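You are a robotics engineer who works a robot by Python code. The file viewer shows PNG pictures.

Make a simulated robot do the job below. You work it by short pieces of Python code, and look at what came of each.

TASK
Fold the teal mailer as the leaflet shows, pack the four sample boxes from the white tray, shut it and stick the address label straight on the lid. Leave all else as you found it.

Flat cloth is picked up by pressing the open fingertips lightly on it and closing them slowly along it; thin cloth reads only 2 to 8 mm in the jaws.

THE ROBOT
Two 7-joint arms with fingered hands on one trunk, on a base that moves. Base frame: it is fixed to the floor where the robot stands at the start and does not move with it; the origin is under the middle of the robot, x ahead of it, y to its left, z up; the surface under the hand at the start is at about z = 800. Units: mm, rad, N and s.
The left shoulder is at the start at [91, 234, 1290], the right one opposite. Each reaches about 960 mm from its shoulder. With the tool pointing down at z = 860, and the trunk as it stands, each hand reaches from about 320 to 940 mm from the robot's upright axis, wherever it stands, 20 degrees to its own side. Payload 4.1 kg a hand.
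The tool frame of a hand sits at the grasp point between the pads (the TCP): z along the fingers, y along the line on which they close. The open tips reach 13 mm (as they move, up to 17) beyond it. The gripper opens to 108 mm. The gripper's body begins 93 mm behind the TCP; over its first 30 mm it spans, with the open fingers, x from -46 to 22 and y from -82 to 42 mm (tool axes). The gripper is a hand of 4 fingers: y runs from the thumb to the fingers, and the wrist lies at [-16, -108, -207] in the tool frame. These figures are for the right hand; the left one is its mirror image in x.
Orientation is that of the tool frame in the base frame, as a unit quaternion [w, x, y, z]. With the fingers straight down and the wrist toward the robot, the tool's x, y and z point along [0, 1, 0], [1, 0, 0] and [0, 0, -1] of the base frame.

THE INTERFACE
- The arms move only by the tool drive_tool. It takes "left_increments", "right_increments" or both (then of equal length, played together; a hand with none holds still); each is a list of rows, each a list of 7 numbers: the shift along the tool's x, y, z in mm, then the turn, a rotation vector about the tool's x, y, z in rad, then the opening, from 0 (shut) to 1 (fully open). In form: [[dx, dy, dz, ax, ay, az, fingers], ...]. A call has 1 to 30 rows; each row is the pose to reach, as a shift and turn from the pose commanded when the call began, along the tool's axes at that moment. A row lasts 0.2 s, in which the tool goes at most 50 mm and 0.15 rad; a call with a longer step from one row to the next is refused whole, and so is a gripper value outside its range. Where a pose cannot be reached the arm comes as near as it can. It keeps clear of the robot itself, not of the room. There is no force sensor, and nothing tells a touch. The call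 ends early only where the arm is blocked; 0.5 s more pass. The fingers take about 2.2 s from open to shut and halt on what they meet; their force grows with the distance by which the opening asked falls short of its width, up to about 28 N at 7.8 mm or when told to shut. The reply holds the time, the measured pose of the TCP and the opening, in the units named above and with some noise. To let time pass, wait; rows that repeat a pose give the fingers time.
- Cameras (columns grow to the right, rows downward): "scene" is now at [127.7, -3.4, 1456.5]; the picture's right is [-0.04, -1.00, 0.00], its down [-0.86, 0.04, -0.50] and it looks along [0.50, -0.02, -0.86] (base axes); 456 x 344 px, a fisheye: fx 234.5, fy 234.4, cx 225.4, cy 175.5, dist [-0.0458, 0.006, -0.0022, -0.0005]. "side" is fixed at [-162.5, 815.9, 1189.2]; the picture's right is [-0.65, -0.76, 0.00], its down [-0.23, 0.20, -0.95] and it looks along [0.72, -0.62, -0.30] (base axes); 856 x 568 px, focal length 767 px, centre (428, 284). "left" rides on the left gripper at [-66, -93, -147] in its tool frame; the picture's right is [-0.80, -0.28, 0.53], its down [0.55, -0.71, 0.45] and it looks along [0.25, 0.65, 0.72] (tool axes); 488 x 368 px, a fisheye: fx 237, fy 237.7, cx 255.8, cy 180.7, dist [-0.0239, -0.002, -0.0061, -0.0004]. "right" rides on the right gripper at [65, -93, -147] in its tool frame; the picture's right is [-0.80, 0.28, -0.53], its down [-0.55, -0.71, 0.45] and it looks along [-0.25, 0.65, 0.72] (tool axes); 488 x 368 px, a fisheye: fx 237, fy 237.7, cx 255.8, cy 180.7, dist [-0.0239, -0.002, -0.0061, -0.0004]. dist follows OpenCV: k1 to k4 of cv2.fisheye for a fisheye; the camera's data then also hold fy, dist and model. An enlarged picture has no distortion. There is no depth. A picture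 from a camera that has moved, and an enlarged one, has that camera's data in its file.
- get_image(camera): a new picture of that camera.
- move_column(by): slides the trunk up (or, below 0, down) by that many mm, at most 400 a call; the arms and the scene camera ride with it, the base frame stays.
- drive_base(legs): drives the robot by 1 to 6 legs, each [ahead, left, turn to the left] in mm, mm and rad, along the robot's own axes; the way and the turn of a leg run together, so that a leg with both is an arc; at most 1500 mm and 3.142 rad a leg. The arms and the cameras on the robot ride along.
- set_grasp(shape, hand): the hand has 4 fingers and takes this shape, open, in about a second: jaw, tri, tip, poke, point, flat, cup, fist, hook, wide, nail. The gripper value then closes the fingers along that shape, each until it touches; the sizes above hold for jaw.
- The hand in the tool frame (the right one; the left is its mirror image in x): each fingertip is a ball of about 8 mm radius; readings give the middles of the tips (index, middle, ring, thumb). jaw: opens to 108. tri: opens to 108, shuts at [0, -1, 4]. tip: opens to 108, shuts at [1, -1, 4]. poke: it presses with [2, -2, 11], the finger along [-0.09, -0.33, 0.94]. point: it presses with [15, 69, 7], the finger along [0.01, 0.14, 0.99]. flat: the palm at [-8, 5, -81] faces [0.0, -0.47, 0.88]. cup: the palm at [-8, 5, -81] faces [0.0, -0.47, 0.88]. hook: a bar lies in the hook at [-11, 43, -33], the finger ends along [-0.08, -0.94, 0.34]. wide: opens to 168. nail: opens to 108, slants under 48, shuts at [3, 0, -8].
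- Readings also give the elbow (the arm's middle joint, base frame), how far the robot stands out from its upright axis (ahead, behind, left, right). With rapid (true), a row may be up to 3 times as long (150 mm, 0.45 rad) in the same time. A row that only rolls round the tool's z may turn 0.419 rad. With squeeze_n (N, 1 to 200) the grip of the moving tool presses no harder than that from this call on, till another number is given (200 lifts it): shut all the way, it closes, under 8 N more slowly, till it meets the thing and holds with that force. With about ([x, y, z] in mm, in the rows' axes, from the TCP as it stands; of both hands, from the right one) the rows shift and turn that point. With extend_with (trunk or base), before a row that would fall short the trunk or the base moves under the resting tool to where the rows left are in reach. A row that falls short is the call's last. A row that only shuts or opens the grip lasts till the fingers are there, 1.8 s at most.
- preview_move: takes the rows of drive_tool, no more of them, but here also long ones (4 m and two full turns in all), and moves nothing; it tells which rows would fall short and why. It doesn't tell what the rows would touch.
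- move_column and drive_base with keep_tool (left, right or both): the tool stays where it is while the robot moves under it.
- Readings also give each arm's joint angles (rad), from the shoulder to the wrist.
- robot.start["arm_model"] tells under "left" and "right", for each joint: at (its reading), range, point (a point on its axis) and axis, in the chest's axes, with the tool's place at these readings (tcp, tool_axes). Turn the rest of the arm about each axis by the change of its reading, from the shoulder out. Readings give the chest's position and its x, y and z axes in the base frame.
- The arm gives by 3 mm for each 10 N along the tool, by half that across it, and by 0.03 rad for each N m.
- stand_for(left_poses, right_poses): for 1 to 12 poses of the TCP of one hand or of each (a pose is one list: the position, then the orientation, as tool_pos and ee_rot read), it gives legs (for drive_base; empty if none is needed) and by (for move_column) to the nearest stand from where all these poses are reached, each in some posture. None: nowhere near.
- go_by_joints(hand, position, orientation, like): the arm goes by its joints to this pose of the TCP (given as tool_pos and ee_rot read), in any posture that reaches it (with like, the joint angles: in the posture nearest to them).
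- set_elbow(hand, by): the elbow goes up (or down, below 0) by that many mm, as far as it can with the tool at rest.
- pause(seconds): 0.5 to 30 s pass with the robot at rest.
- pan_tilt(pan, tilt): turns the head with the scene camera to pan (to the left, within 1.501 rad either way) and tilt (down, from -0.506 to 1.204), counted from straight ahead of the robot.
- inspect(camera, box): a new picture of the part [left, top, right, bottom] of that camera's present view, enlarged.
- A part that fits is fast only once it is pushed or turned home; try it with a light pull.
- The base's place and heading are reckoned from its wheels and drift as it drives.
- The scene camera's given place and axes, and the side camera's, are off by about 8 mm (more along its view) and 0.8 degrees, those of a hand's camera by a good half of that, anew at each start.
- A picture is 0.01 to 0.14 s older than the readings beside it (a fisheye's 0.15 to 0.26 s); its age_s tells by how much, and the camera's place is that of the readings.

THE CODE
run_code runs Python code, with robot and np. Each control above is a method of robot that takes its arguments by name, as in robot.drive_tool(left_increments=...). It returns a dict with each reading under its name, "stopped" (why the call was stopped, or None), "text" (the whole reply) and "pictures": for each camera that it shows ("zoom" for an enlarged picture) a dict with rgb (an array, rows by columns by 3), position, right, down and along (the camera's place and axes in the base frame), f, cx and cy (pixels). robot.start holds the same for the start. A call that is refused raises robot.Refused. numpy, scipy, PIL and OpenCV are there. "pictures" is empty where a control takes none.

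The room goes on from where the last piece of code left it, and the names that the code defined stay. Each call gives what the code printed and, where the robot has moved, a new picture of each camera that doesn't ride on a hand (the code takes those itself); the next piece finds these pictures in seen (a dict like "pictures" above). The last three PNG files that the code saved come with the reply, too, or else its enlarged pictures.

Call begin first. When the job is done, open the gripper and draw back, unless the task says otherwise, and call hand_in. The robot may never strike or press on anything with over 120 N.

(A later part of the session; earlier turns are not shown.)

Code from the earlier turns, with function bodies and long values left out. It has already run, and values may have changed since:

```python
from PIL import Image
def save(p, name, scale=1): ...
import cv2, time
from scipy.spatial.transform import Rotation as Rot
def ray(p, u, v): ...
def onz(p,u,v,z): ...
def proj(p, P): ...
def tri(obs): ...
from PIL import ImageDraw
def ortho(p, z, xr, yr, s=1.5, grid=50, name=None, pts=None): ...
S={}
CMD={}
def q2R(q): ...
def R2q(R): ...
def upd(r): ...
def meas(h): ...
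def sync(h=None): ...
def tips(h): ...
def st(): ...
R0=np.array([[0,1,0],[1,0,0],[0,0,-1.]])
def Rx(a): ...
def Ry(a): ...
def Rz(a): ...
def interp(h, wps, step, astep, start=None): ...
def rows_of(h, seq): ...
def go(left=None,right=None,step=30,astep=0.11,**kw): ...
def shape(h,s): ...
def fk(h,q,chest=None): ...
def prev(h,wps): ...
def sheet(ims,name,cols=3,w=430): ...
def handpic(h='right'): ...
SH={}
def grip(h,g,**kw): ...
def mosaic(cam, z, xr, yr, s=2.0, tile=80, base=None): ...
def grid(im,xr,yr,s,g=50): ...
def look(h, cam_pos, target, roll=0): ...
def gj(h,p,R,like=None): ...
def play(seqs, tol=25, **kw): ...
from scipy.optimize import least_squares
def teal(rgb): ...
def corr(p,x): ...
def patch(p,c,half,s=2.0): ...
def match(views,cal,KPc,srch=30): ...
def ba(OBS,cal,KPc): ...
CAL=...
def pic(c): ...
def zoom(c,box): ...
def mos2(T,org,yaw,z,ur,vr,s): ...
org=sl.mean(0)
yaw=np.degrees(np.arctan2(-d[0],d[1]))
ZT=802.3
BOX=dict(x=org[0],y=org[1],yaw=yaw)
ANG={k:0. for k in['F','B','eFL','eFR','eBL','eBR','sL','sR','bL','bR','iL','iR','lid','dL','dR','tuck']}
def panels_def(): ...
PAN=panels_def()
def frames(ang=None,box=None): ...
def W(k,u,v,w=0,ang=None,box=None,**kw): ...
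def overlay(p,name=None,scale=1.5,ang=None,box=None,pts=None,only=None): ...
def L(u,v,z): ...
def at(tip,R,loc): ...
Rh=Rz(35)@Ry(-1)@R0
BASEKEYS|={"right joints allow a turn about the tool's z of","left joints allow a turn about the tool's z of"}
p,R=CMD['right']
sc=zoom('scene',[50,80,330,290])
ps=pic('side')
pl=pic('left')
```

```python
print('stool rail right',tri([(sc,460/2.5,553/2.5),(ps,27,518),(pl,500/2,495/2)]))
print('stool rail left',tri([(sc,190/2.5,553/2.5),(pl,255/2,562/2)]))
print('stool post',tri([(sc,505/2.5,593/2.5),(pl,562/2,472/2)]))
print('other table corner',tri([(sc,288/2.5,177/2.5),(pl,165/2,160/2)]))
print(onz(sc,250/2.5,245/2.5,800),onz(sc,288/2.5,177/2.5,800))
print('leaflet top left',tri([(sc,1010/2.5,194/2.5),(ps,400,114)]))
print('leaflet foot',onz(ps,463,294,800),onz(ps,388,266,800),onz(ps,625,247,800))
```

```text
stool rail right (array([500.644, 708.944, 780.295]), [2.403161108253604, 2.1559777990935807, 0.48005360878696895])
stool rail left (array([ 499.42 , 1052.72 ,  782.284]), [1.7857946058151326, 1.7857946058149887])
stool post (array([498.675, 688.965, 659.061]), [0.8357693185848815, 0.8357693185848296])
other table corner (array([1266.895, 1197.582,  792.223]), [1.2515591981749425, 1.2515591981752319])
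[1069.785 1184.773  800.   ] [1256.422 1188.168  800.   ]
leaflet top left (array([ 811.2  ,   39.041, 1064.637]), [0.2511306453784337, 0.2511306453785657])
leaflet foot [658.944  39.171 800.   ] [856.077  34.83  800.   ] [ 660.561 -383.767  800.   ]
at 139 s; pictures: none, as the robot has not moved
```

```python
def setshape(h,s,g=0):
    shape(h,s); grip(h,g); upd(robot.pause(seconds=0.5)); return np.array(S[h+'_fingertips'])
go(left=((520,600,930),R0),right=((520,110,930),R0))
tl=setshape('left','poke'); tr=setshape('right','poke'); print(tl,tr)
Rl=Rz(-15)@R0; Rr=Rz(15)@R0
go(left=[at(L(88,222,850),Rl,tl[0]),at(L(88,222,812),Rl,tl[0])],right=[at(L(88,-222,850),Rr,tr[0]),at(L(88,-222,812),Rr,tr[0])])
for z in (809.5,808,807):
    go(left=at(L(88,222,z),Rl,tl[0]),right=at(L(88,-222,z),Rr,tr[0])); print(z,tips('left')[0],tips('right')[0])
st()
overlay(zoom('side',[80,200,620,530]),'a.png',1.5,pts=np.r_[tips('right'),tips('left')])
```

```text
[[ -2.5  -1.1   3.4]
 [  9.9  -4.1 -51.1]
 [ 26.5  -7.1 -58.4]
 [ -6.1  -3.6 -44.3]] [[  2.2  -0.1   2.9]
 [ -8.5  -4.6 -50.9]
 [-26.5  -8.  -58.5]
 [  5.1  -3.2 -44.6]]
809.5 [614.185 555.098 809.686] [582.716 110.893 808.3  ]
808 [612.585 555.098 807.886] [582.816 110.993 808.1  ]
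807 [612.694 555.497 807.582] [583.024 110.994 808.099]
left poke p [614.4 557.6 811. ] err [0.3 0.4 0.6] rot err [ 0.007 -0.002 -0.002] gap 0.1 q [ 0.63  0.83 -1.28  1.52  0.31 -0.64  1.1 ] elb [ 267.  788. 1160.]
right poke p [583.7 108.9 811. ] err [-1.7 -1.   1.1] rot err [-0.002  0.004 -0.001] gap 0.2 q [ 0.84  0.85 -1.66  1.6   0.12 -0.65  1.57] elb [ 307. -164. 1204.]
t 149.4 stopped None
at 149 s; pictures: scene, side, a.png
```

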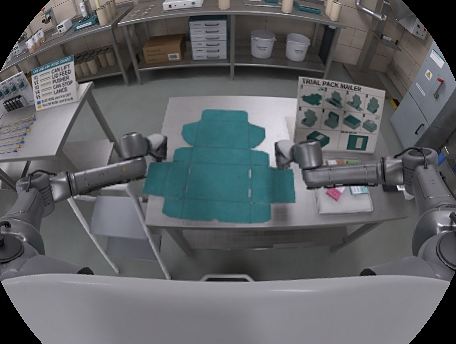

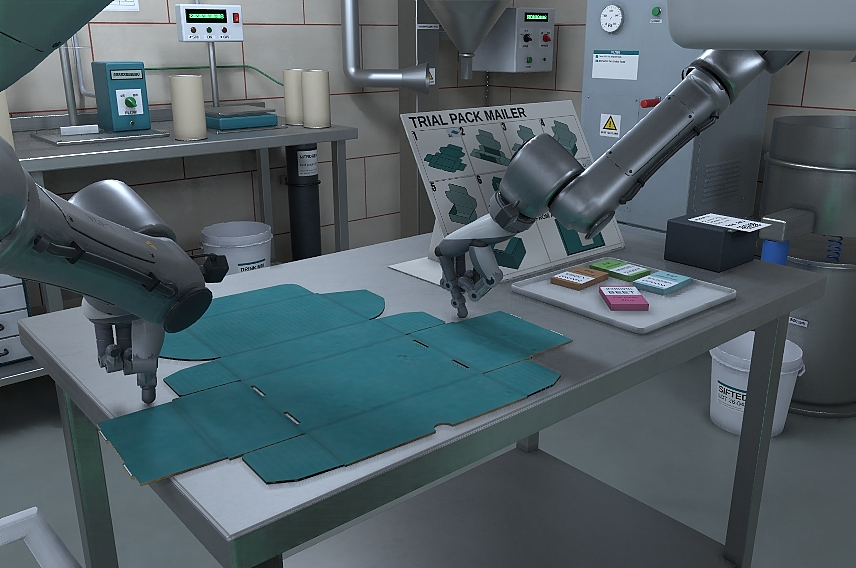

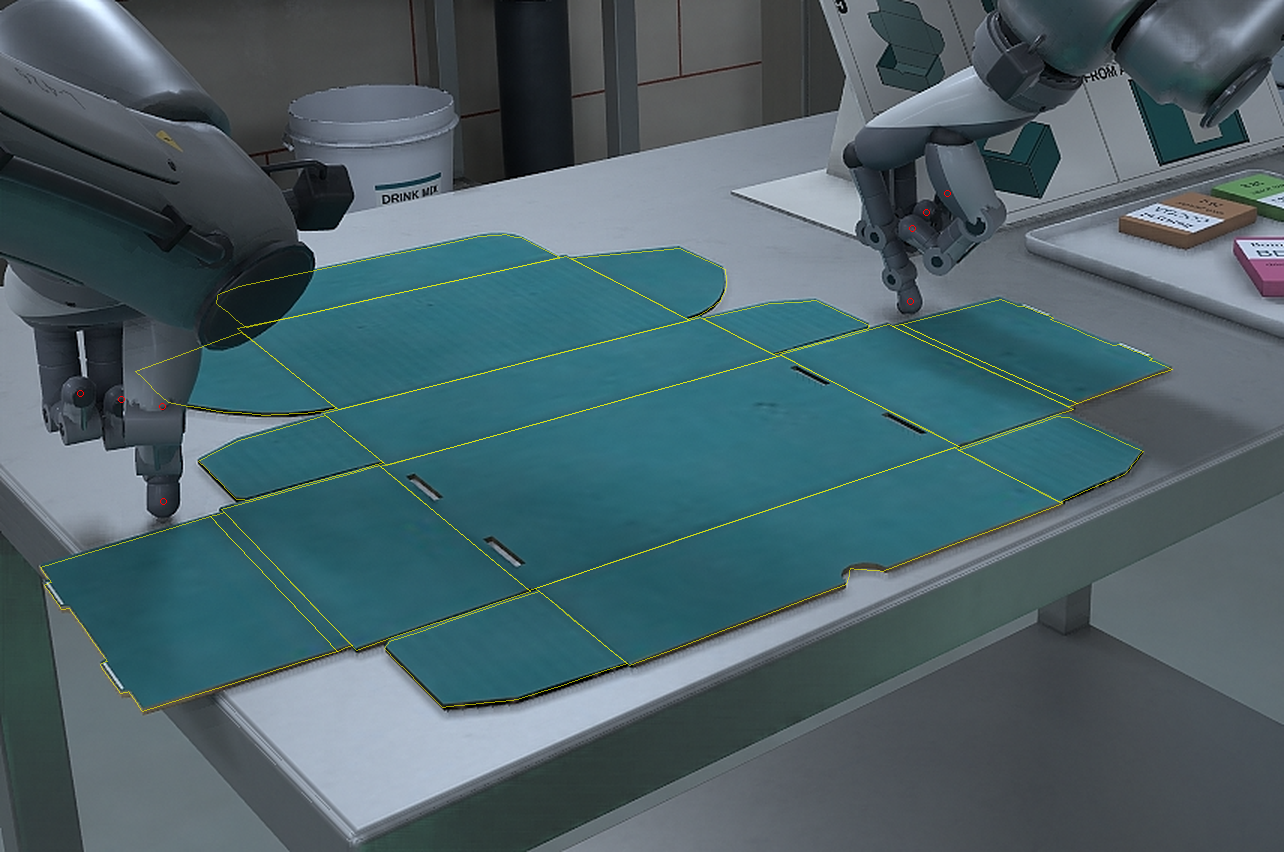

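```python
go(left=at((535,559,807.5),Rl,tl[0]),right=at((535,115,807.5),Rr,tr[0]),step=6); print(tips('left')[0],tips('right')[0])
BOX.update(x=455,y=337,yaw=0)
overlay(zoom('side',[80,200,640,550]),'a.png',1.5,pts=np.r_[tips('right'),tips('left')])
```

```text
[540.364 557.465 810.982] [532.288 115.707 809.502]
at 152 s; pictures: scene, side, a.png
```

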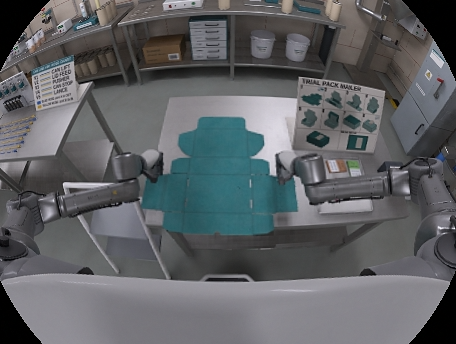

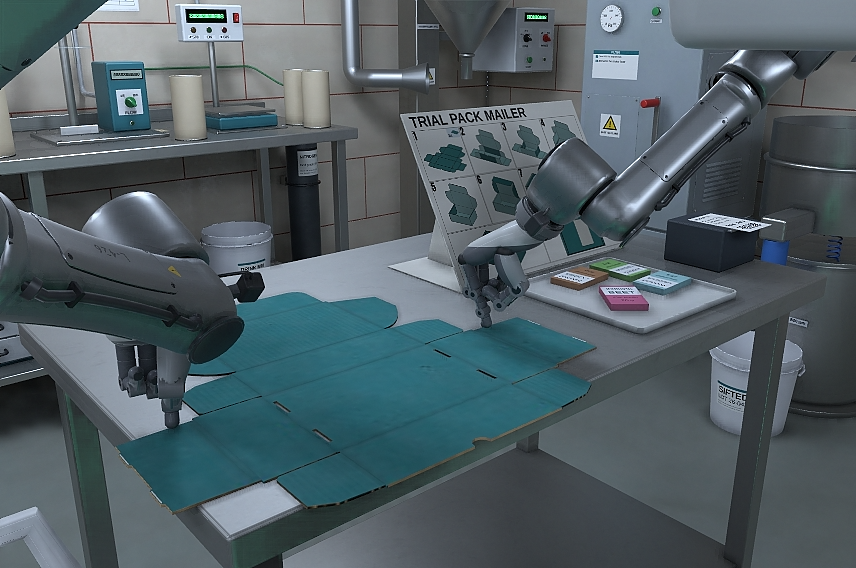

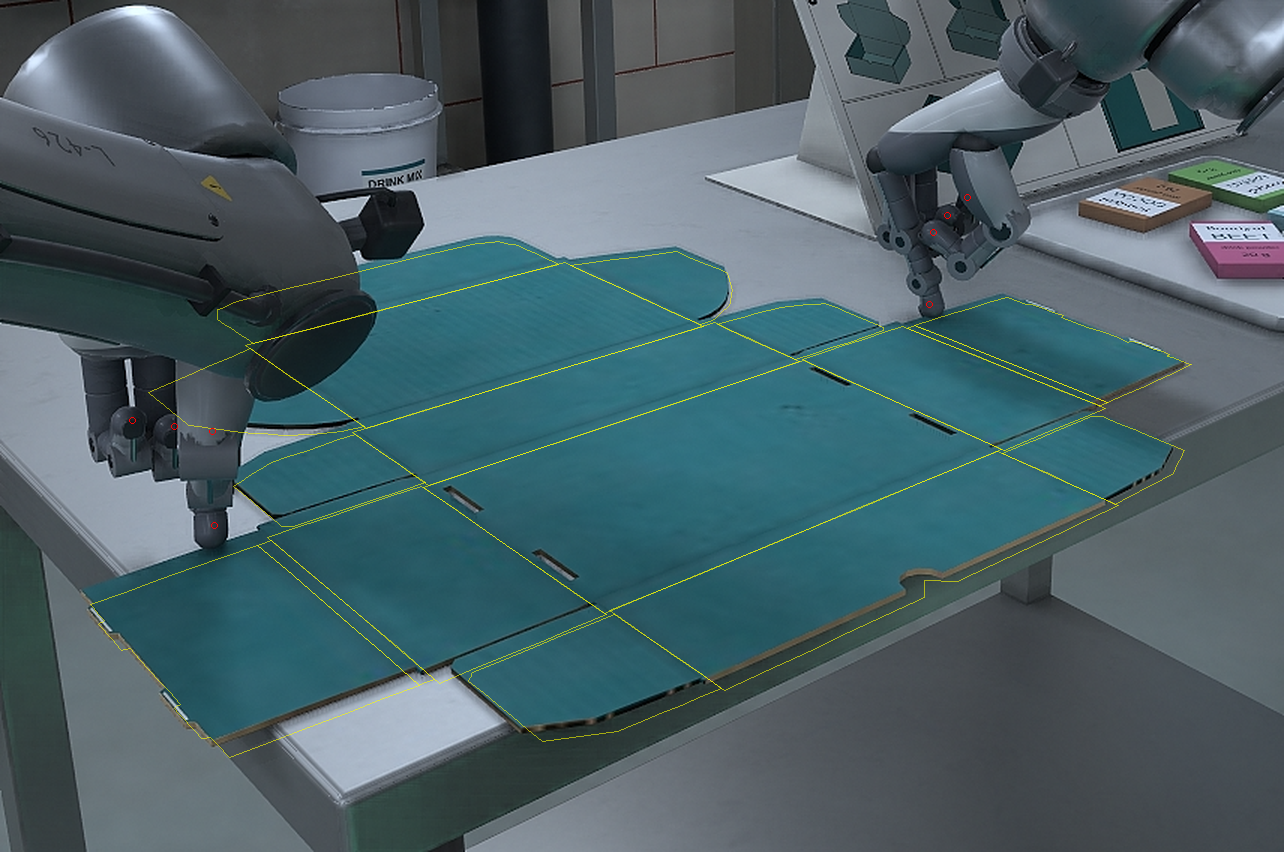

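```python
def tmask(rgb):
    f=cv2.GaussianBlur(rgb.astype(np.float32),(0,0),0.8); R_,G_,B_=f[...,0],f[...,1],f[...,2]
    m=(((G_-R_)>0.27*G_)&((G_-R_)>7)&(B_<1.35*G_)&(B_>0.8*G_)).astype(np.uint8)
    m=cv2.morphologyEx(m,cv2.MORPH_OPEN,np.ones((3,3),np.uint8)); return m
def contour_pts(p,n=700):
    m=tmask(p['rgb']); H,Wd=m.shape
    T=frames(); allp=np.concatenate([(np.c_[np.array(v[3],float),np.zeros(len(v[3])),np.ones(len(v[3]))]@T[k].T)[:,:3] for k,v in PAN.items()])
    sil=np.zeros_like(m)
    for k,v in PAN.items():
        q=(np.c_[np.array(v[3],float),np.zeros(len(v[3])),np.ones(len(v[3]))]@T[k].T)[:,:3]; cv2.fillPoly(sil,[proj(p,q).round().astype(np.int32)],1)
    nl,lab,stt,_=cv2.connectedComponentsWithStats(m); keep=np.zeros_like(m)
    for i in range(1,nl):
        if stt[i,4]>150 and sil[lab==i].mean()>0.25: keep[lab==i]=1
    cs,_=cv2.findContours(keep,cv2.RETR_LIST,cv2.CHAIN_APPROX_NONE); c=np.concatenate([x[:,0] for x in cs if len(x)>60]).astype(float)
    c=c[(c[:,0]>2)&(c[:,1]>2)&(c[:,0]<Wd-3)&(c[:,1]<H-3)]
    return c[np.linspace(0,len(c)-1,min(n,len(c))).astype(int)]
def sdpoly(c,q):
    a=q; b=np.roll(q,-1,0); e=b-a; w=c[:,None,:]-a[None]
    t=np.clip((w*e).sum(-1)/((e*e).sum(-1)+1e-9),0,1); d=np.linalg.norm(w-t[...,None]*e,axis=-1).min(1)
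    cr=((a[None,:,1]>c[:,None,1])!=(b[None,:,1]>c[:,None,1]))&(c[:,None,0]<a[None,:,0]+(c[:,None,1]-a[None,:,1])*e[None,:,0]/(e[None,:,1]+1e-12))
    return np.where(cr.sum(1)%2==1,-d,d)
def unpack(x,keys):
    a=dict(ANG); b=dict(BOX)
    for k,v in zip(keys,x):
        for kk in k.split('='): (b if kk in b else a)[kk]=float(v)
    return a,b
def fit(pics,keys,apply=True,scales=(8,3,1.2)):
    C=[contour_pts(p) for p in pics]
    def res(x):
        a,b=unpack(x,keys); T=frames(a,b); out=[]
        for p,c in zip(pics,C):
            sc_=np.linalg.norm(p['position']-T['base'][:3,3])/p['f']; ds=[]
            for k,v in PAN.items():
                side=np.sign((p['position']-T[k][:3,3])@T[k][:3,2])
                q=(np.c_[np.array(v[3],float),np.full(len(v[3]),1.5*side),np.ones(len(v[3]))]@T[k].T)[:,:3]
                ds.append(sdpoly(c,proj(p,q)))
            out.append((np.min(ds,0)+0.5)*sc_)
        return np.concatenate(out)
    x=np.array([{**ANG,**BOX}[k.split('=')[0]] for k in keys],float)
    for s in scales: x=least_squares(res,x,loss='cauchy',f_scale=s,diff_step=None,x_scale=1.0,max_nfev=30).x
    r=res(x); print({k:round(float(v),1) for k,v in zip(keys,x)},'inl',round(float((abs(r)<2).mean()),2),'out',round(float((r>3).mean()),2))
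    if apply:
        a,b=unpack(x,keys); ANG.update(a); BOX.update(b)
def boxzoom(cam,margin=25,extra=None):
    b=ps if cam=='side' else pic(cam); T=frames()
    allp=np.concatenate([(np.c_[np.array(v[3],float),np.zeros(len(v[3])),np.ones(len(v[3]))]@T[k].T)[:,:3] for k,v in PAN.items()])
    if extra is not None: allp=np.r_[allp,extra]
    uv=proj(b,allp); H,Wd=b['rgb'].shape[:2]; m=margin*(1 if cam=='side' else 0.35)
    return zoom(cam,list(np.maximum(uv.min(0)-m,0))+list(np.minimum(uv.max(0)+m,[Wd,H])))
def alltips(): return np.r_[tips('right'),tips('left')]
def see(keys=None,ov=True,margin=25):
    global Z1,Z2
    Z1=boxzoom('side',margin); Z2=boxzoom('scene',margin)
    if keys: fit([Z1,Z2],keys)
    if ov: overlay(Z1,'a.png',1.4,pts=alltips()); overlay(Z2,'b.png',2,pts=alltips())
    else: save(Z1,'a.png',1.4); save(Z2,'b.png',2)
def up(h,dz,**kw): go(**{h:(CMD[h][0]+np.array([0,0,dz]),CMD[h][1])},**kw)
go(left=[(CMD['left'][0]+[5,0,40],None),((600,680,930),R0)],right=[(CMD['right'][0]+[5,0,40],None),((520,60,930),Rr)])
see(['x','y','yaw'])
```

```text
{'x': 463.2, 'y': 337.7, 'yaw': -0.8} inl 0.95 out 0.0
at 155 s; pictures: scene, side, a.png, b.png
```

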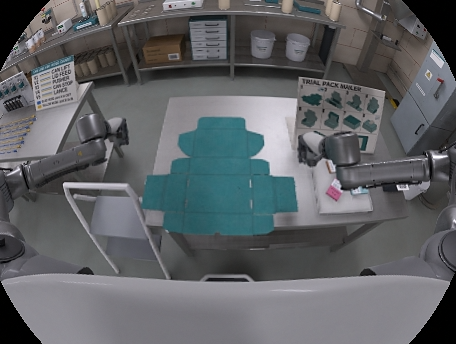

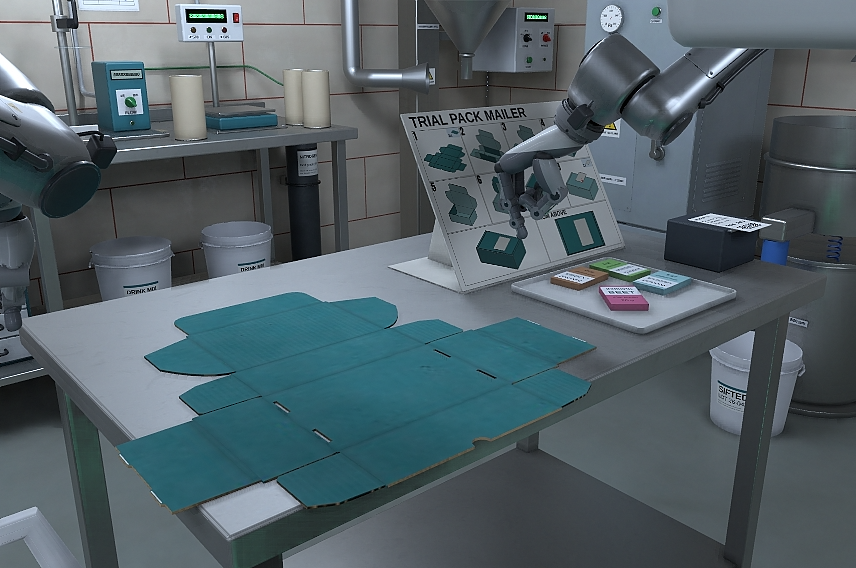

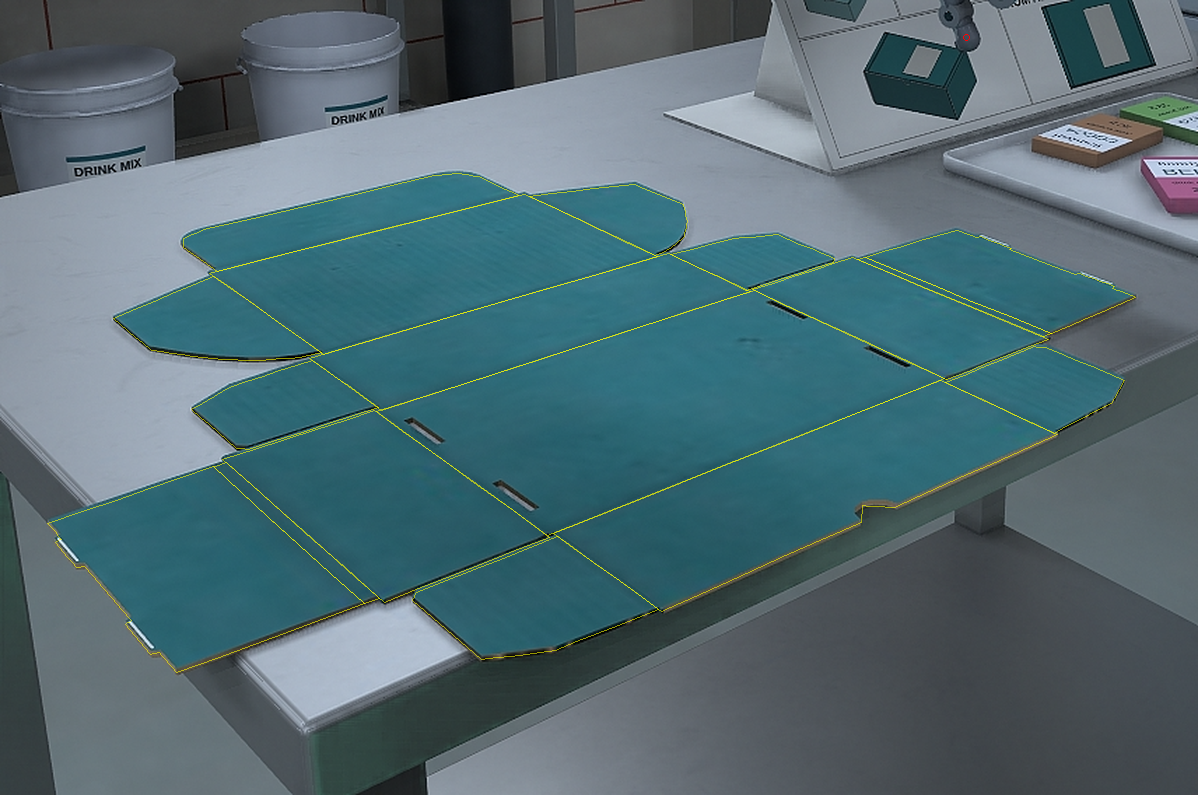

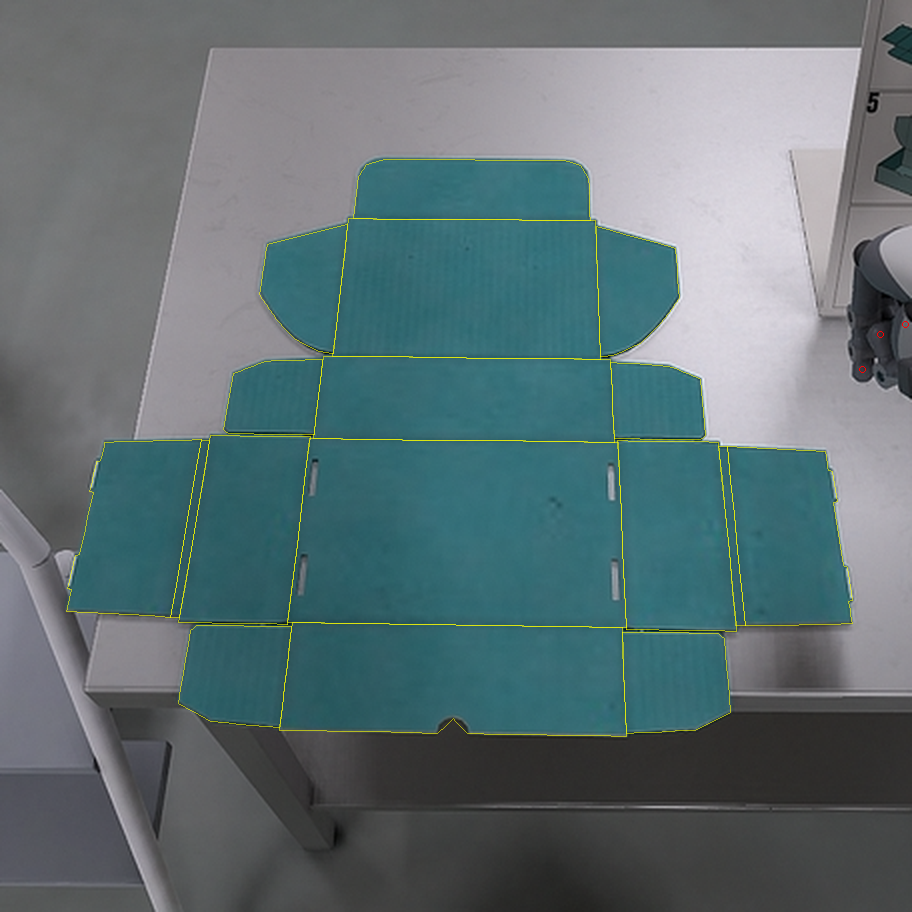

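```python
def toolview(key,xpl=8,s=2.6):
    ft,gap,z,(p,R)=SH[key]; z=corr(z,CAL['side'])
    ys=np.arange(130,-130,-1/s); zs=np.arange(-190,30,1/s); Zg,Yg=np.meshgrid(zs,ys,indexing='ij')
    P=np.stack([np.full(Zg.size,xpl),Yg.ravel(),Zg.ravel()],1)@R.T+p; uv=proj(z,P).astype(np.float32)
    im=Image.fromarray(cv2.remap(z['rgb'],uv[:,0].reshape(Zg.shape),uv[:,1].reshape(Zg.shape),cv2.INTER_CUBIC)); d=ImageDraw.Draw(im,'RGBA')
    for y in range(-120,130,20): d.line([((130-y)*s,0),((130-y)*s,im.height)],fill=(255,255,0,60)); d.text(((130-y)*s+2,im.height-12),str(y),fill=(255,255,0))
    for zz in range(-180,30,20): d.line([(0,(zz+190)*s),(im.width,(zz+190)*s)],fill=(255,255,0,60)); d.text((2,(zz+190)*s-10),str(zz),fill=(255,255,0))
    d.text((40,10),str(key),fill=(255,255,0),font_size=24); return im
sheet([toolview(k) for k in[('jaw',1),('jaw',0.3),('point',0),('poke',0)]],'a.png',2,676)
sheet([toolview(k) for k in[('flat',0),('tip',0.3),('nail',0.5),('hook',1)]],'b.png',2,676)
```

```text
at 155 s; pictures: a.png, b.png
```

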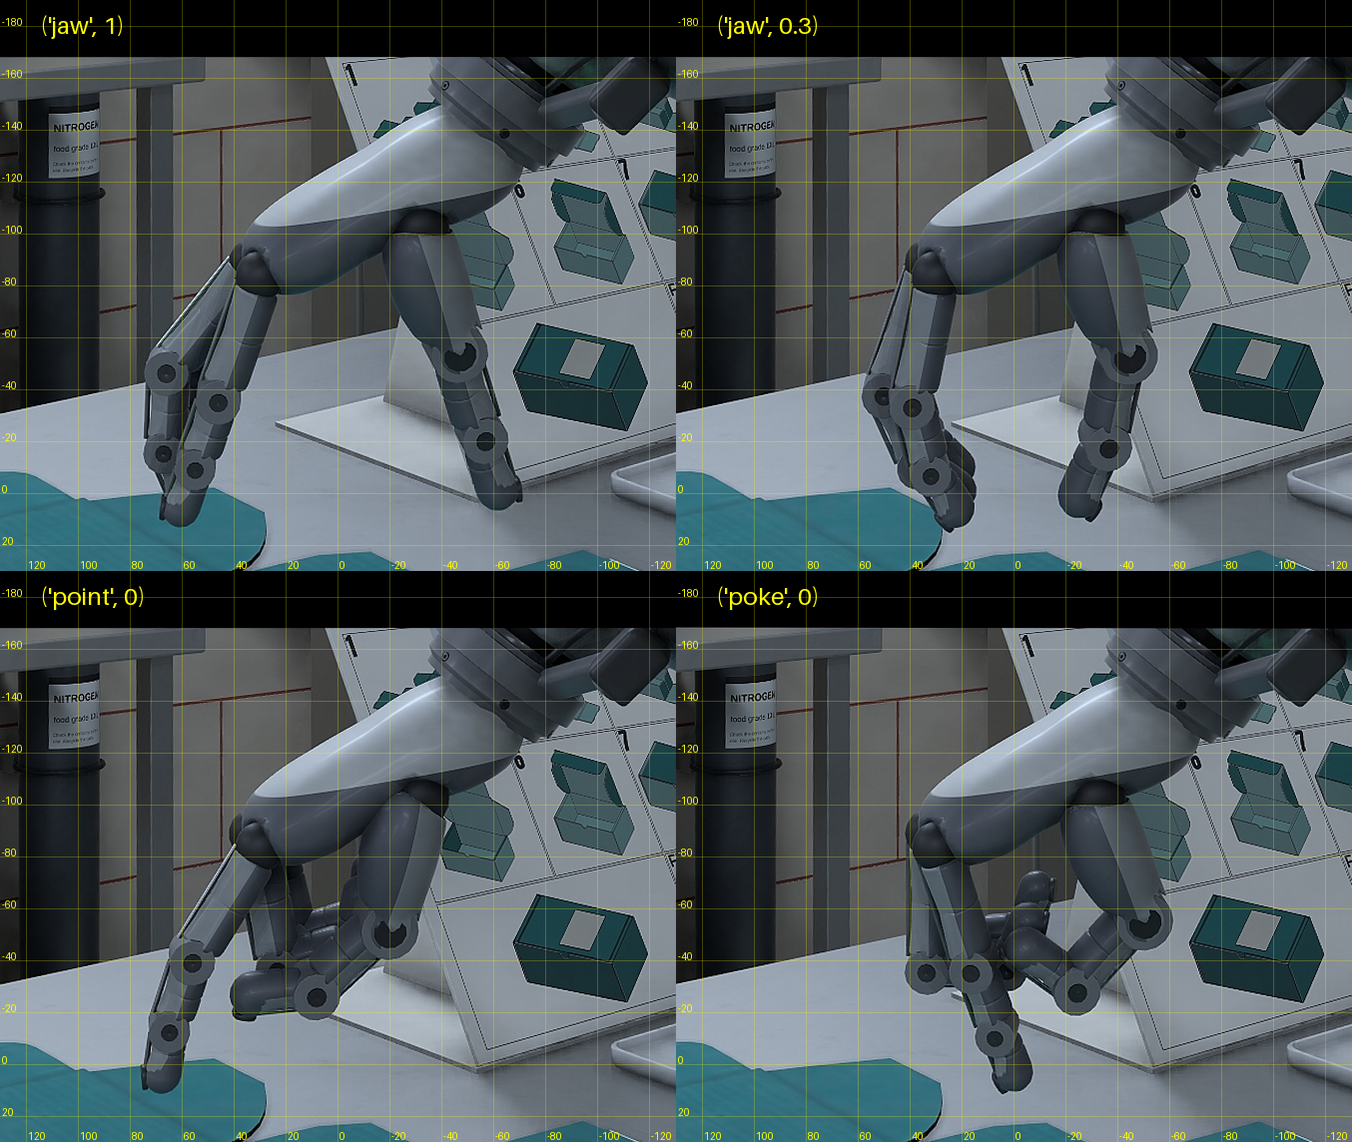

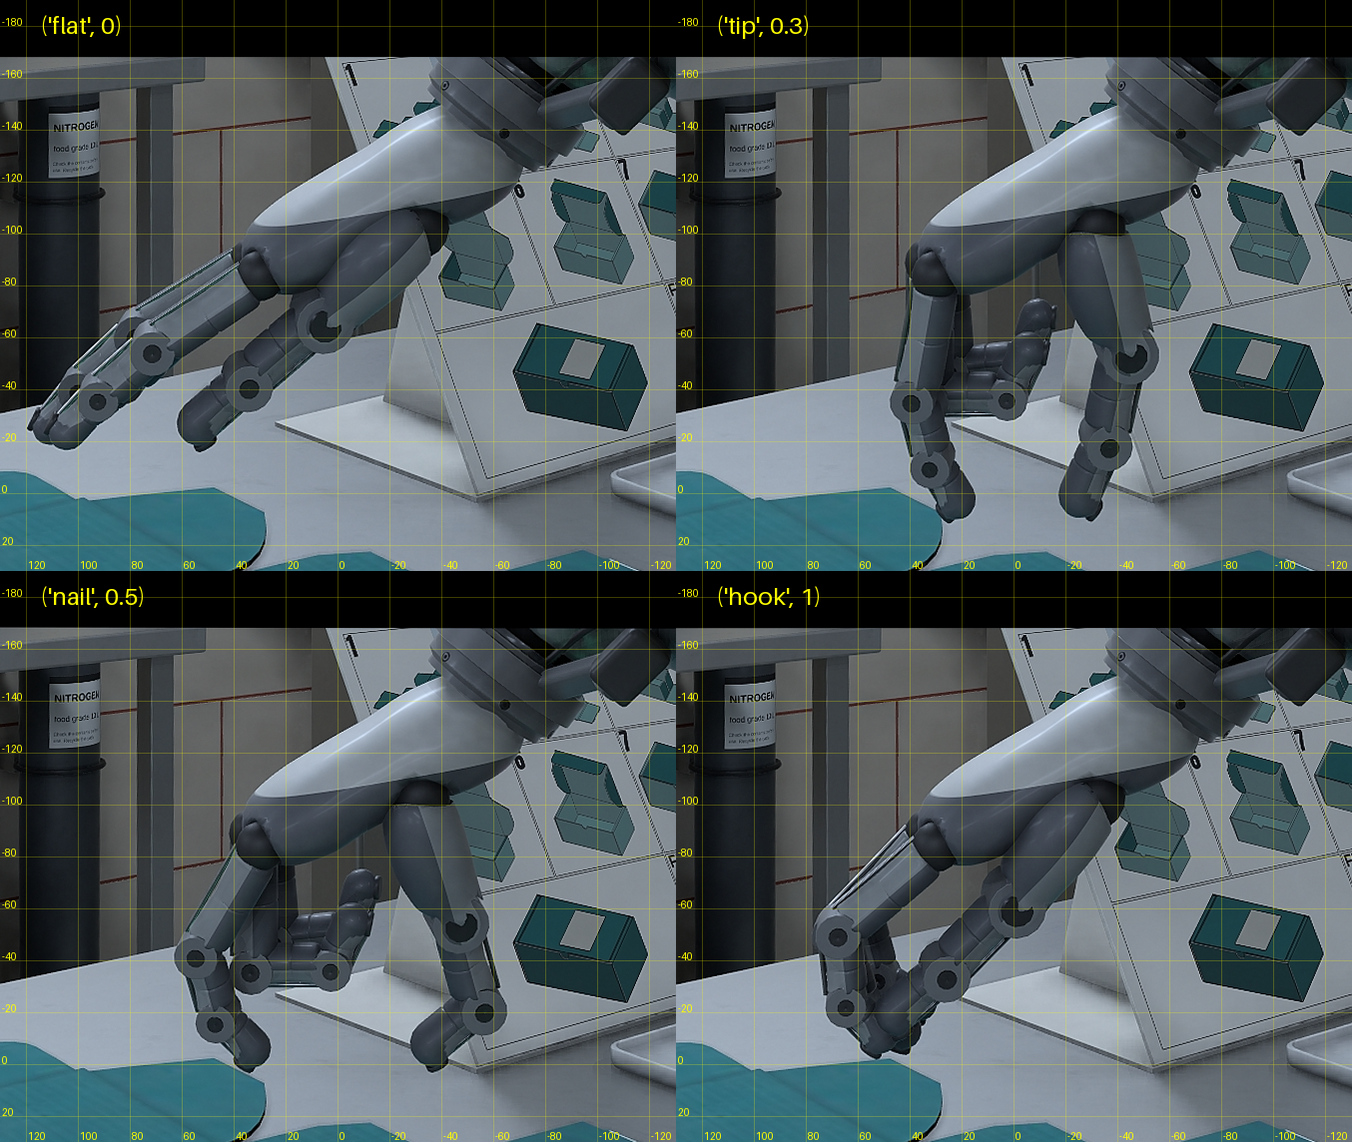

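```python
CUR_M=[(-10,33,-33),(-10,3,-33),(-9,-4,-51)]; CUR_R=[(-28,28,-37),(-27,-1,-39),(-27,-7,-59)]
HM={
('jaw',1):dict(i=[(10,46,-37),(10,55,-11),(9,61,4)],m=[(-10,66,-43),(-10,67,-13),(-10,62,4)],r=[(-29,55,-42),(-29,61,-15),(-28,62,0)],t=[(0,-46,-54),(-4,-56,-21),(-7,-61,2)]),
('jaw',.3):dict(i=[(10,39,-35),(9,32,-9),(9,24,4)],m=[(-10,50,-35),(-10,38,-8),(-10,23,4)],r=[(-28,42,-38),(-27,33,-11),(-26,24,1)],t=[(2,-45,-54),(0,-36,-19),(-2,-24,3)]),
('jaw',0):dict(i=[(10,30,-34),(9,19,-8),(9,8,4)],m=[(-10,36,-33),(-10,23,-7),(-10,8,4)],r=[(-28,30,-38),(-27,20,-11),(-27,7,0)],t=[(2,-38,-52),(1,-22,-19),(1,-8,3)]),
('point',0):dict(i=[(12,56,-41),(14,65,-14),(14,67,0)],m=[(-10,23,-34),(-10,-7,-40),(-11,-7,-61)],r=[(-28,18,-38),(-27,-10,-44),(-27,-11,-66)],t=[(8,-19,-52),(10,9,-28),(10,34,-29)]),
('poke',0):dict(i=[(6,17,-37),(3,7,-12),(2,0,3)],m=CUR_M,r=CUR_R,t=[(5,-50,-56),(5,-24,-30),(5,-3,-44)]),
('flat',0):dict(i=[(11,72,-56),(12,93,-37),(12,103,-27)],m=[(-11,79,-58),(-12,102,-37),(-13,113,-21)],r=[(-32,70,-58),(-34,90,-36),(-35,101,-21)],t=[(10,6,-64),(12,34,-42),(14,54,-30)]),
('tip',1):dict(i=[(6,46,-37),(3,55,-11),(0,61,4)],m=CUR_M,r=CUR_R,t=[(0,-46,-54),(-4,-56,-21),(-7,-61,2)]),
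('tip',.3):dict(i=[(5,39,-36),(2,32,-11),(0,23,4)],m=CUR_M,r=CUR_R,t=[(2,-45,-54),(0,-36,-19),(-2,-24,3)]),
('tip',0):dict(i=[(5,27,-34),(3,16,-10),(2,7,4)],m=CUR_M,r=CUR_R,t=[(2,-38,-52),(1,-22,-19),(1,-8,3)]),
('nail',.5):dict(i=[(5,55,-43),(2,47,-17),(0,35,-5)],m=CUR_M,r=CUR_R,t=[(2,-47,-54),(0,-56,-22),(-2,-35,-7)]),
}
def hand_spheres(h,shp,g=0):
    ks=sorted(k[1] for k in HM if k[0]==shp); lo=max([k for k in ks if k<=g] or [ks[0]]); hi=min([k for k in ks if k>=g] or [ks[-1]])
    t=0 if hi==lo else (g-lo)/(hi-lo); out=[]
    roots=dict(i=(10,30,-87),m=(-10,33,-87),r=(-29,26,-87),t=(5,-30,-100))
    for f in 'imrt':
        J=np.r_[[roots[f]],(1-t)*np.array(HM[(shp,lo)][f],float)+t*np.array(HM[(shp,hi)][f],float)]
        rad=[13,12,9.5,8] if f=='t' else [10,9,8,8]
        for s in range(3):
            for a in np.linspace(0,1,4,endpoint=False): out.append((J[s]*(1-a)+J[s+1]*a,rad[s]*(1-a)+rad[s+1]*a,f+str(s)))
        out.append((J[3],8,f+'tip'))
    for x in(3,-12,-27):
        for a in np.linspace(0,1,6): out.append((np.array([x,18-63*a,-95-33*a]),17,'palm'))
    out+=[(np.array([-16,-62,-144.]),36,'flange'),(np.array([-16,-92,-185.]),58,'wrist'),(np.array([-16,-115,-215.]),62,'wrist'),(np.array([65,-98,-153.]),22,'cam'),(np.array([35,-80,-150.]),12,'cam')]
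    C=np.array([o[0] for o in out],float)
    if h=='left': C[:,0]*=-1
    return C,np.array([o[1] for o in out],float),[o[2] for o in out]
def pan_dist(Cw,T):
    D={}
    for k,v in PAN.items():
        l=(Cw-T[k][:3,3])@T[k][:3,:3]; s=np.maximum(sdpoly(l[:,:2],np.array(v[3],float)),0)
        D[k]=np.hypot(s,l[:,2])-1.5
    return D
def clear(h,pose,shp,g=0,thr=8,box=None,ret=False,**kw):
    C,r,n=hand_spheres(h,shp,g); Cw=C@pose[1].T+pose[0]; a=dict(ANG); a.update(kw); D=pan_dist(Cw,frames(a,box)); o={}
    ont=(Cw[:,0]>337)&(Cw[:,1]<598)
    D['table']=np.sqrt(np.maximum(337-Cw[:,0],0)**2+np.maximum(Cw[:,1]-598,0)**2+np.maximum(Cw[:,2]-800,0)**2)
    D['stool']=np.sqrt((Cw[:,0]-500)**2+np.maximum(709-Cw[:,1],0)**2+(Cw[:,2]-781)**2)-14
    nl=np.array([-265,0,152.])/np.hypot(265,152); dl=(Cw-[659,39,800])@nl
    D['leaflet']=np.sqrt(np.maximum(dl,0)**2+np.maximum(Cw[:,1]-40,0)**2+np.maximum(Cw[:,2]-1065,0)**2)
    for k,d in D.items():
        e=d-r
        for nm in set(n):
            m=min(e[i] for i in range(len(n)) if n[i]==nm)
            if m<thr: o.setdefault(k,{})[nm]=round(float(m))
    return o
def hh(poseL,shL,gL,poseR,shR,gR):
    C,r,n=hand_spheres('left',shL,gL); C2,r2,n2=hand_spheres('right',shR,gR)
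    d=np.linalg.norm((C@poseL[1].T+poseL[0])[:,None]-(C2@poseR[1].T+poseR[0])[None],axis=-1)-r[:,None]-r2[None]
    i,j=np.unravel_index(d.argmin(),d.shape); return round(float(d.min())),n[i],n2[j]
Rhold=Rz(30)@Ry(-8)@R0
Phold=at(L(0,10,811),Rhold,(-13,113,-21))
for B in(0,90,115,130): print(B,clear('right',Phold,'flat',B=B))
prev('right',[(Phold[0]+[0,0,60],Rhold),Phold])
Rs=Rz(90)@Ry(58)@R0
Ps=at(L(246,192,809),Rs,(-14,67,0)); print(clear('left',Ps,'point'))
prev('left',[((650,560,930),Rz(45)@Ry(29)@R0),(Ps[0]+[0,0,60],Rs),Ps])
```

```text
0 {'base': {'rtip': -1, 'i2': 7, 'itip': 5, 'mtip': 1, 'm2': 4, 'ttip': 1, 't2': 3, 'r2': 2}, 'F': {'ttip': 6, 't2': 5}, 'table': {'rtip': 1, 'itip': 8, 'mtip': 3, 'm2': 7, 'ttip': 4, 't2': 6, 'r2': 5}}
90 {'base': {'rtip': -1, 'i2': 7, 'itip': 5, 'mtip': 1, 'm2': 4, 'ttip': 1, 't2': 3, 'r2': 2}, 'F': {'ttip': 6, 't2': 5}, 'table': {'rtip': 1, 'itip': 8, 'mtip': 3, 'm2': 7, 'ttip': 4, 't2': 6, 'r2': 5}}
115 {'base': {'rtip': -1, 'i2': 7, 'itip': 5, 'mtip': 1, 'm2': 4, 'ttip': 1, 't2': 3, 'r2': 2}, 'F': {'ttip': 6, 't2': 5}, 'table': {'rtip': 1, 'itip': 8, 'mtip': 3, 'm2': 7, 'ttip': 4, 't2': 6, 'r2': 5}}
130 {'base': {'rtip': -1, 'i2': 7, 'itip': 5, 'mtip': 1, 'm2': 4, 'ttip': 1, 't2': 3, 'r2': 2}, 'F': {'ttip': 6, 't2': 5}, 'table': {'rtip': 1, 'itip': 8, 'mtip': 3, 'm2': 7, 'ttip': 4, 't2': 6, 'r2': 5}}
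every row is in reach
right fingertips at the last pose, as now bent (base frame): [[360.0, 306.0, 772.0], [355.0, 290.0, 825.0], [360.0, 272.0, 832.0], [349.0, 304.0, 818.0]]
{'dL': {'itip': 6}, 'table': {'i2': 3, 'itip': 1}}
every row is in reach
left fingertips at the last pose, as now bent (base frame): [[702.0, 488.0, 864.0], [689.0, 531.0, 897.0], [672.0, 536.0, 905.0], [705.0, 526.0, 893.0]]
at 155 s; pictures: scene, side
```

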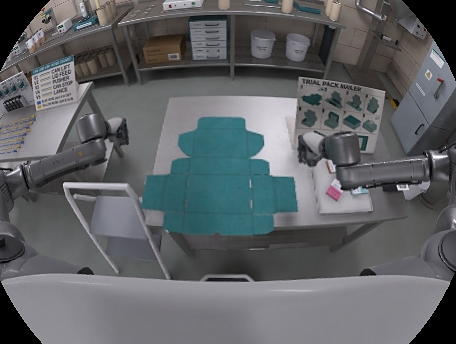

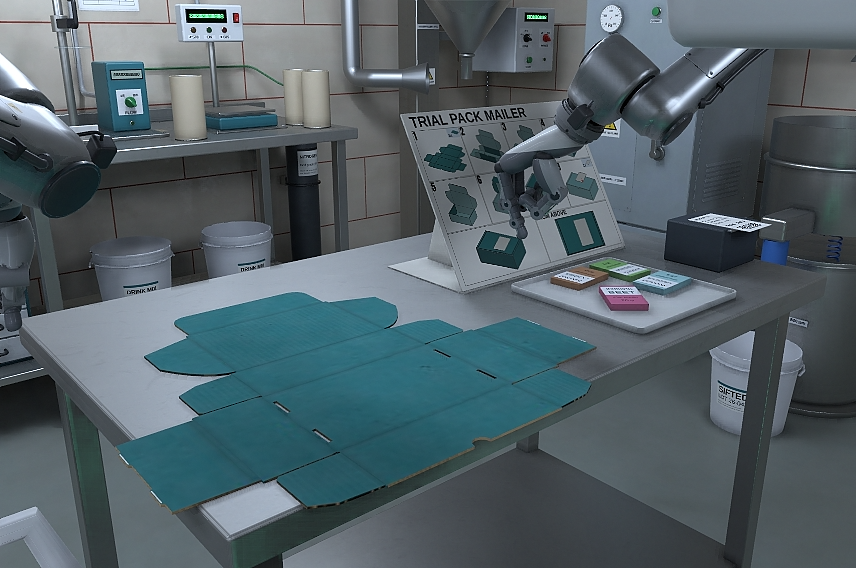

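```python
fr=setshape('right','flat'); pl_=setshape('left','point'); print(fr,pl_)
Phold=at(L(0,10,811),Rhold,fr[1])
go(right=[(Phold[0]+[0,0,70],Rhold),(Phold[0]+[0,0,8],Rhold)])
go(right=(Phold[0]+[0,0,-1.5],Rhold),step=3); print(tips('right'),S['right_fingertips'])
Ps=at(L(246,194,809),Rs,pl_[0])
go(left=[((650,560,930),Rz(45)@Ry(29)@R0),(Ps[0]+[0,0,60],Rs),(Ps[0]+[0,0,6],Rs)])
for dz in(3,1,0,-1,-2):
    go(left=(Ps[0]+[0,0,dz],Rs)); print(dz,tips('left')[0],(meas('left')[0]-CMD['left'][0]).round(1))
st()
def zat(cam,P,half,name=None,scale=1.0):
    b=ps if cam=='side' else pic(cam); u,v=proj(b,P)[0]; H,Wd=b['rgb'].shape[:2]
    z=zoom(cam,[max(0,u-half),max(0,v-half*0.66),min(Wd,u+half),min(H,v+half*0.66)])
    if name: save(z,name,scale)
    return z
zat('side',tips('left')[0],72,'a.png');
```

```text
[[ 13.3 103.5 -26.3]
 [-11.6 114.1 -20.6]
 [-34.8 102.3 -22. ]
 [ 14.1  53.1 -30.1]] [[-14.1  63.1   3.1]
 [ 11.9  -9.3 -61.1]
 [ 27.  -10.  -68.3]
 [-10.1  33.9 -28.3]]
[[438.878 362.875 814.32 ]
 [461.089 346.943 810.11 ]
 [461.824 320.814 809.413]
 [396.073 340.602 812.554]] [[13.3, 103.5, -26.3], [-11.6, 114.1, -20.6], [-34.6, 101.7, -21.6], [15.4, 55.5, -31.1]]
3 [715.415 525.761 813.874] [ 3.2 -2.3  1.8]
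1 [712.515 527.661 810.574] [ 0.3 -0.4  0.5]
0 [713.774 527.396 810.239] [ 1.6 -0.8  1.1]
-1 [714.074 528.496 809.039] [1.9 0.3 0.9]
-2 [715.341 526.656 809.398] [ 2.3 -0.9  1.2]
left point p [700.2 496.4 863.4] err [ 2.3 -0.9  1.2] rot err [ 0.004 -0.005 -0.002] gap 0.1 q [ 0.84  0.51 -0.81  0.95  1.3  -1.24  1.92] elb [ 357.  667. 1166.]
right flat p [360.6 303.2 774.6] err [-1.6  0.5  1.4] rot err [0.002 0.001 0.002] gap 0.0 q [ 0.58  0.57 -1.81  1.8  -0.44 -1.03  1.68] elb [ 252.  -93. 1090.]
t 173.8 stopped None
at 174 s; pictures: scene, side, a.png
```

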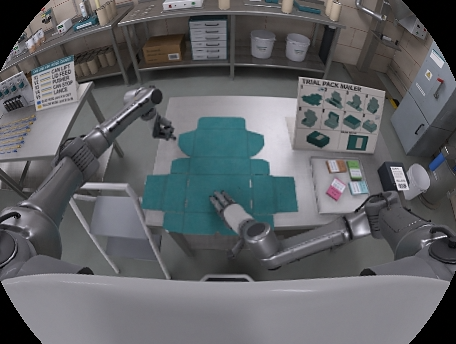

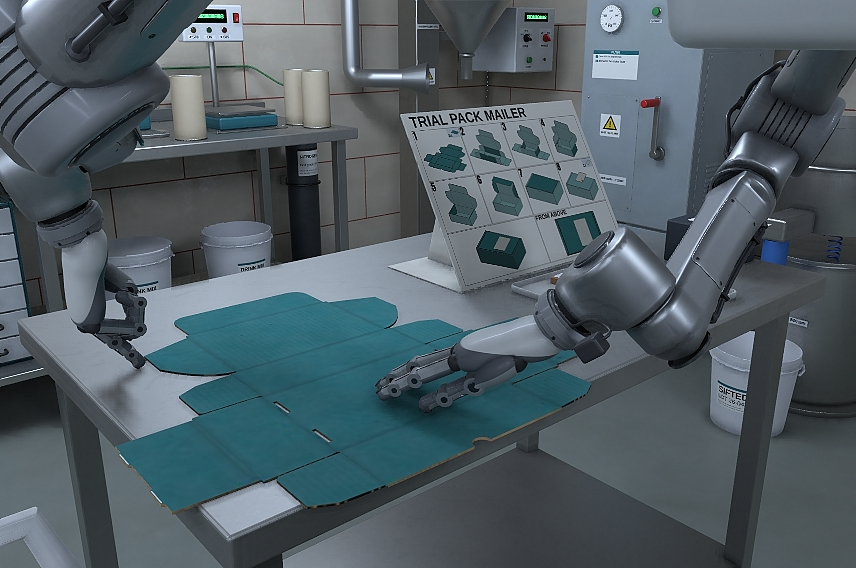

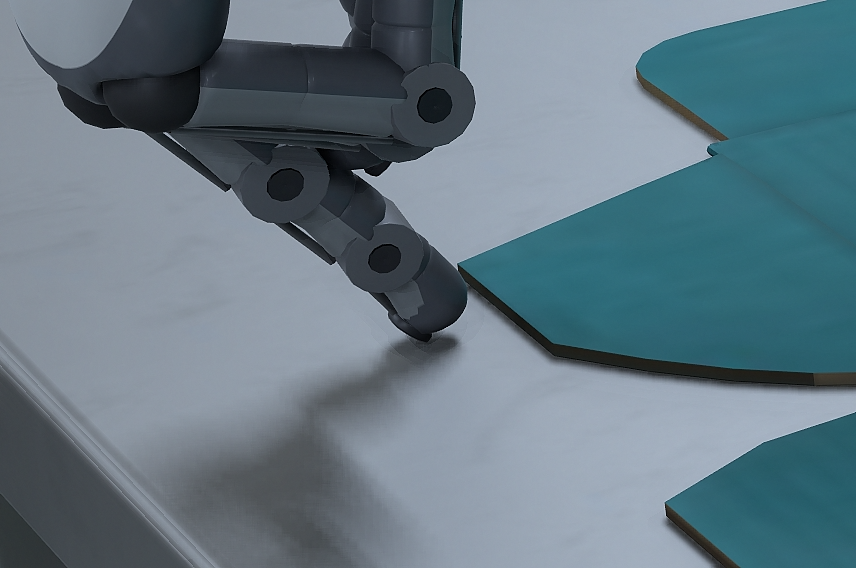

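```python
up('left',15)
Rs=Rz(90)@Ry(80)@R0
lt=np.array(S['left_fingertips'][0]); print(lt)
Ps=at(L(246,194,809),Rs,lt); print(clear('left',Ps,'point'))
go(left=(Ps[0]+[0,0,15],Rs)); go(left=(Ps[0]+[0,0,4],Rs))
for dz in(1,0,-1,-2,-3):
    go(left=(Ps[0]+[0,0,dz],Rs)); print(dz,tips('left')[0],(meas('left')[0]-CMD['left'][0]).round(1),S['left_fingertips'][0])
zat('side',tips('left')[0],72,'a.png');
def rel(h,d,**kw): go(**{h:(CMD[h][0]+np.array(d,float),CMD[h][1])},**kw)
for i in range(3):
    rel('left',[0,-4,0],step=2); print(tips('left')[0],(meas('left')[0]-CMD['left'][0]).round(1),S['left_fingertips'][0])
zat('side',tips('left')[0],72,'b.png'); st()
```

```text
[-15.2  66.9  -1. ]
{'dL': {'itip': 7}, 'table': {'i2': 2, 'itip': 1}}
MSG {'left hand out of reach, approached as far as the arm can': 'row 1 (row 1: the arm is stretched; short by 5.0 mm and 0.0 rad)'}
STOPPED: None []
left point p [699.3 516.1 878.7] err [2.5 0.6 3. ] rot err [ 0.01  -0.001 -0.002] gap 103.7 q [ 0.97  0.39 -0.52  0.32  1.58 -1.34  1.32] elb [ 391.  620. 1198.]
right flat p [359.5 303.1 774.4] err [-2.7  0.4  1.2] rot err [-0.002  0.003 -0.   ] gap 0.0 q [ 0.58  0.57 -1.81  1.81 -0.44 -1.04  1.68] elb [ 252.  -91. 1088.]
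t 177.7 stopped None
Traceback (most recent call last):
  File "code27", line 8, in <module>
    go(left=(Ps[0]+[0,0,dz],Rs)); print(dz,tips('left')[0],(meas('left')[0]-CMD['left'][0]).round(1),S['left_fingertips'][0])
    ~~^^^^^^^^^^^^^^^^^^^^^^^^^^
  File "code7", line 68, in go
    return play(seqs,**kw)
  File "code14", line 25, in play
    raise RuntimeError('move ended early')
RuntimeError: move ended early
at 178 s; pictures: scene, side
```

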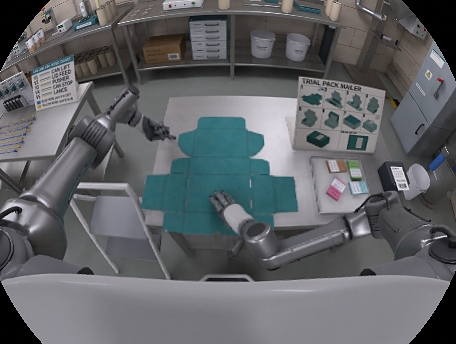

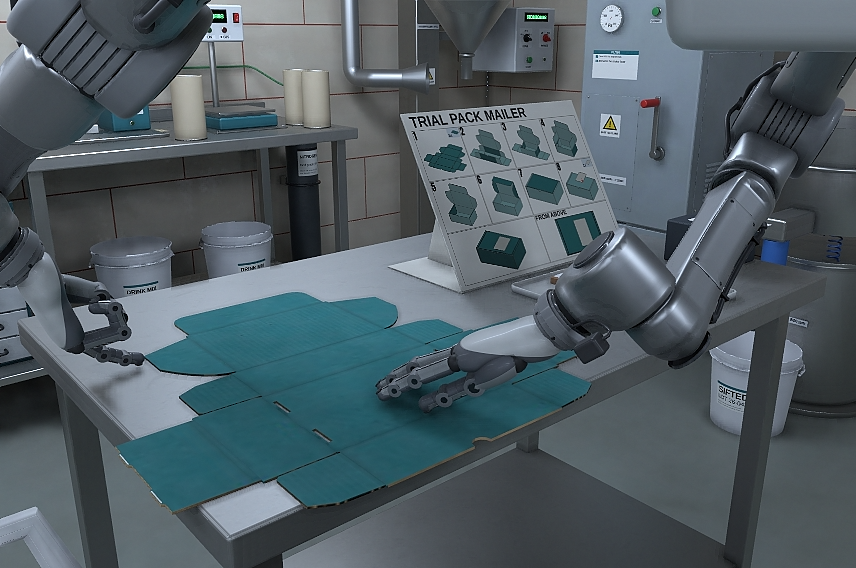

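```python
def rel(h,d,**kw): go(**{h:(CMD[h][0]+np.array(d,float),CMD[h][1])},**kw)
up('left',15); up('right',12)
r=upd(robot.move_column(by=-120,keep_tool='both')); print(r['stopped']); st(); sync()
go(right=(Phold[0]+[0,0,-2.5],Rhold),step=4)
go(left=(Ps[0]+[0,0,5],Rs))
for dz in(1,0,-1,-2,-3):
    go(left=(Ps[0]+[0,0,dz],Rs)); print(dz,tips('left')[0],(meas('left')[0]-CMD['left'][0]).round(1),S['left_fingertips'][0])
zat('side',tips('left')[0],72,'a.png');
for i in range(3):
    rel('left',[0,-4,0],step=2); print(tips('left')[0],(meas('left')[0]-CMD['left'][0]).round(1),S['left_fingertips'][0])
zat('side',tips('left')[0],72,'b.png'); st()
```

```text
None
left point p [694.5 514.2 900.2] err [-4.8 -1.9  6.5] rot err [-0.    -0.002  0.001] gap 103.7 q [ 0.78  0.67 -0.49  1.18  1.6  -1.44  1.9 ] elb [ 332.  735. 1065.]
right flat p [360.2 301.3 787.9] err [-2.  -1.4  2.7] rot err [-0.004  0.007 -0.   ] gap 0.0 q [ 0.72  0.65 -1.78  2.22 -0.25 -1.31  1.55] elb [ 292. -112. 1016.]
t 182.3 stopped None
1 [711.5   527.608 807.826] [-0.2  0.7 -3.5] [-14.8, 65.4, 0.0]
0 [711.384 528.05  806.629] [-0.3  1.1 -3.7] [-14.8, 65.4, 0.0]
-1 [711.484 528.15  806.429] [-0.2  1.2 -2.9] [-14.8, 65.4, 0.0]
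-2 [711.573 527.243 805.641] [ 0.2  1.4 -2.1] [-14.4, 65.8, 1.4]
-3 [712.373 526.843 806.026] [ 1.   1.1 -0.7] [-14.4, 65.8, 1.4]
[712.869 526.215 808.279] [1.5 3.2 1. ] [-14.3, 65.5, 0.4]
[714.36  520.956 807.471] [2.2 2.7 1. ] [-14.9, 66.2, 1.4]
[715.316 518.325 808.288] [2.7 1.  1.1] [-15.2, 66.1, -1.7]
left point p [699.5 504.5 872.8] err [2.7 1.  1.1] rot err [ 0.01  -0.01   0.003] gap 103.8 q [ 0.79  0.62 -0.5   1.1   1.57 -1.41  1.84] elb [ 337.  720. 1057.]
right flat p [362.6 303.6 773.3] err [0.4 0.9 1.1] rot err [ 0.01  -0.009  0.002] gap 0.0 q [ 0.7   0.65 -1.78  2.16 -0.29 -1.26  1.56] elb [ 288. -110. 1007.]
t 191.0 stopped None
at 191 s; pictures: scene, side, a.png, b.png
```

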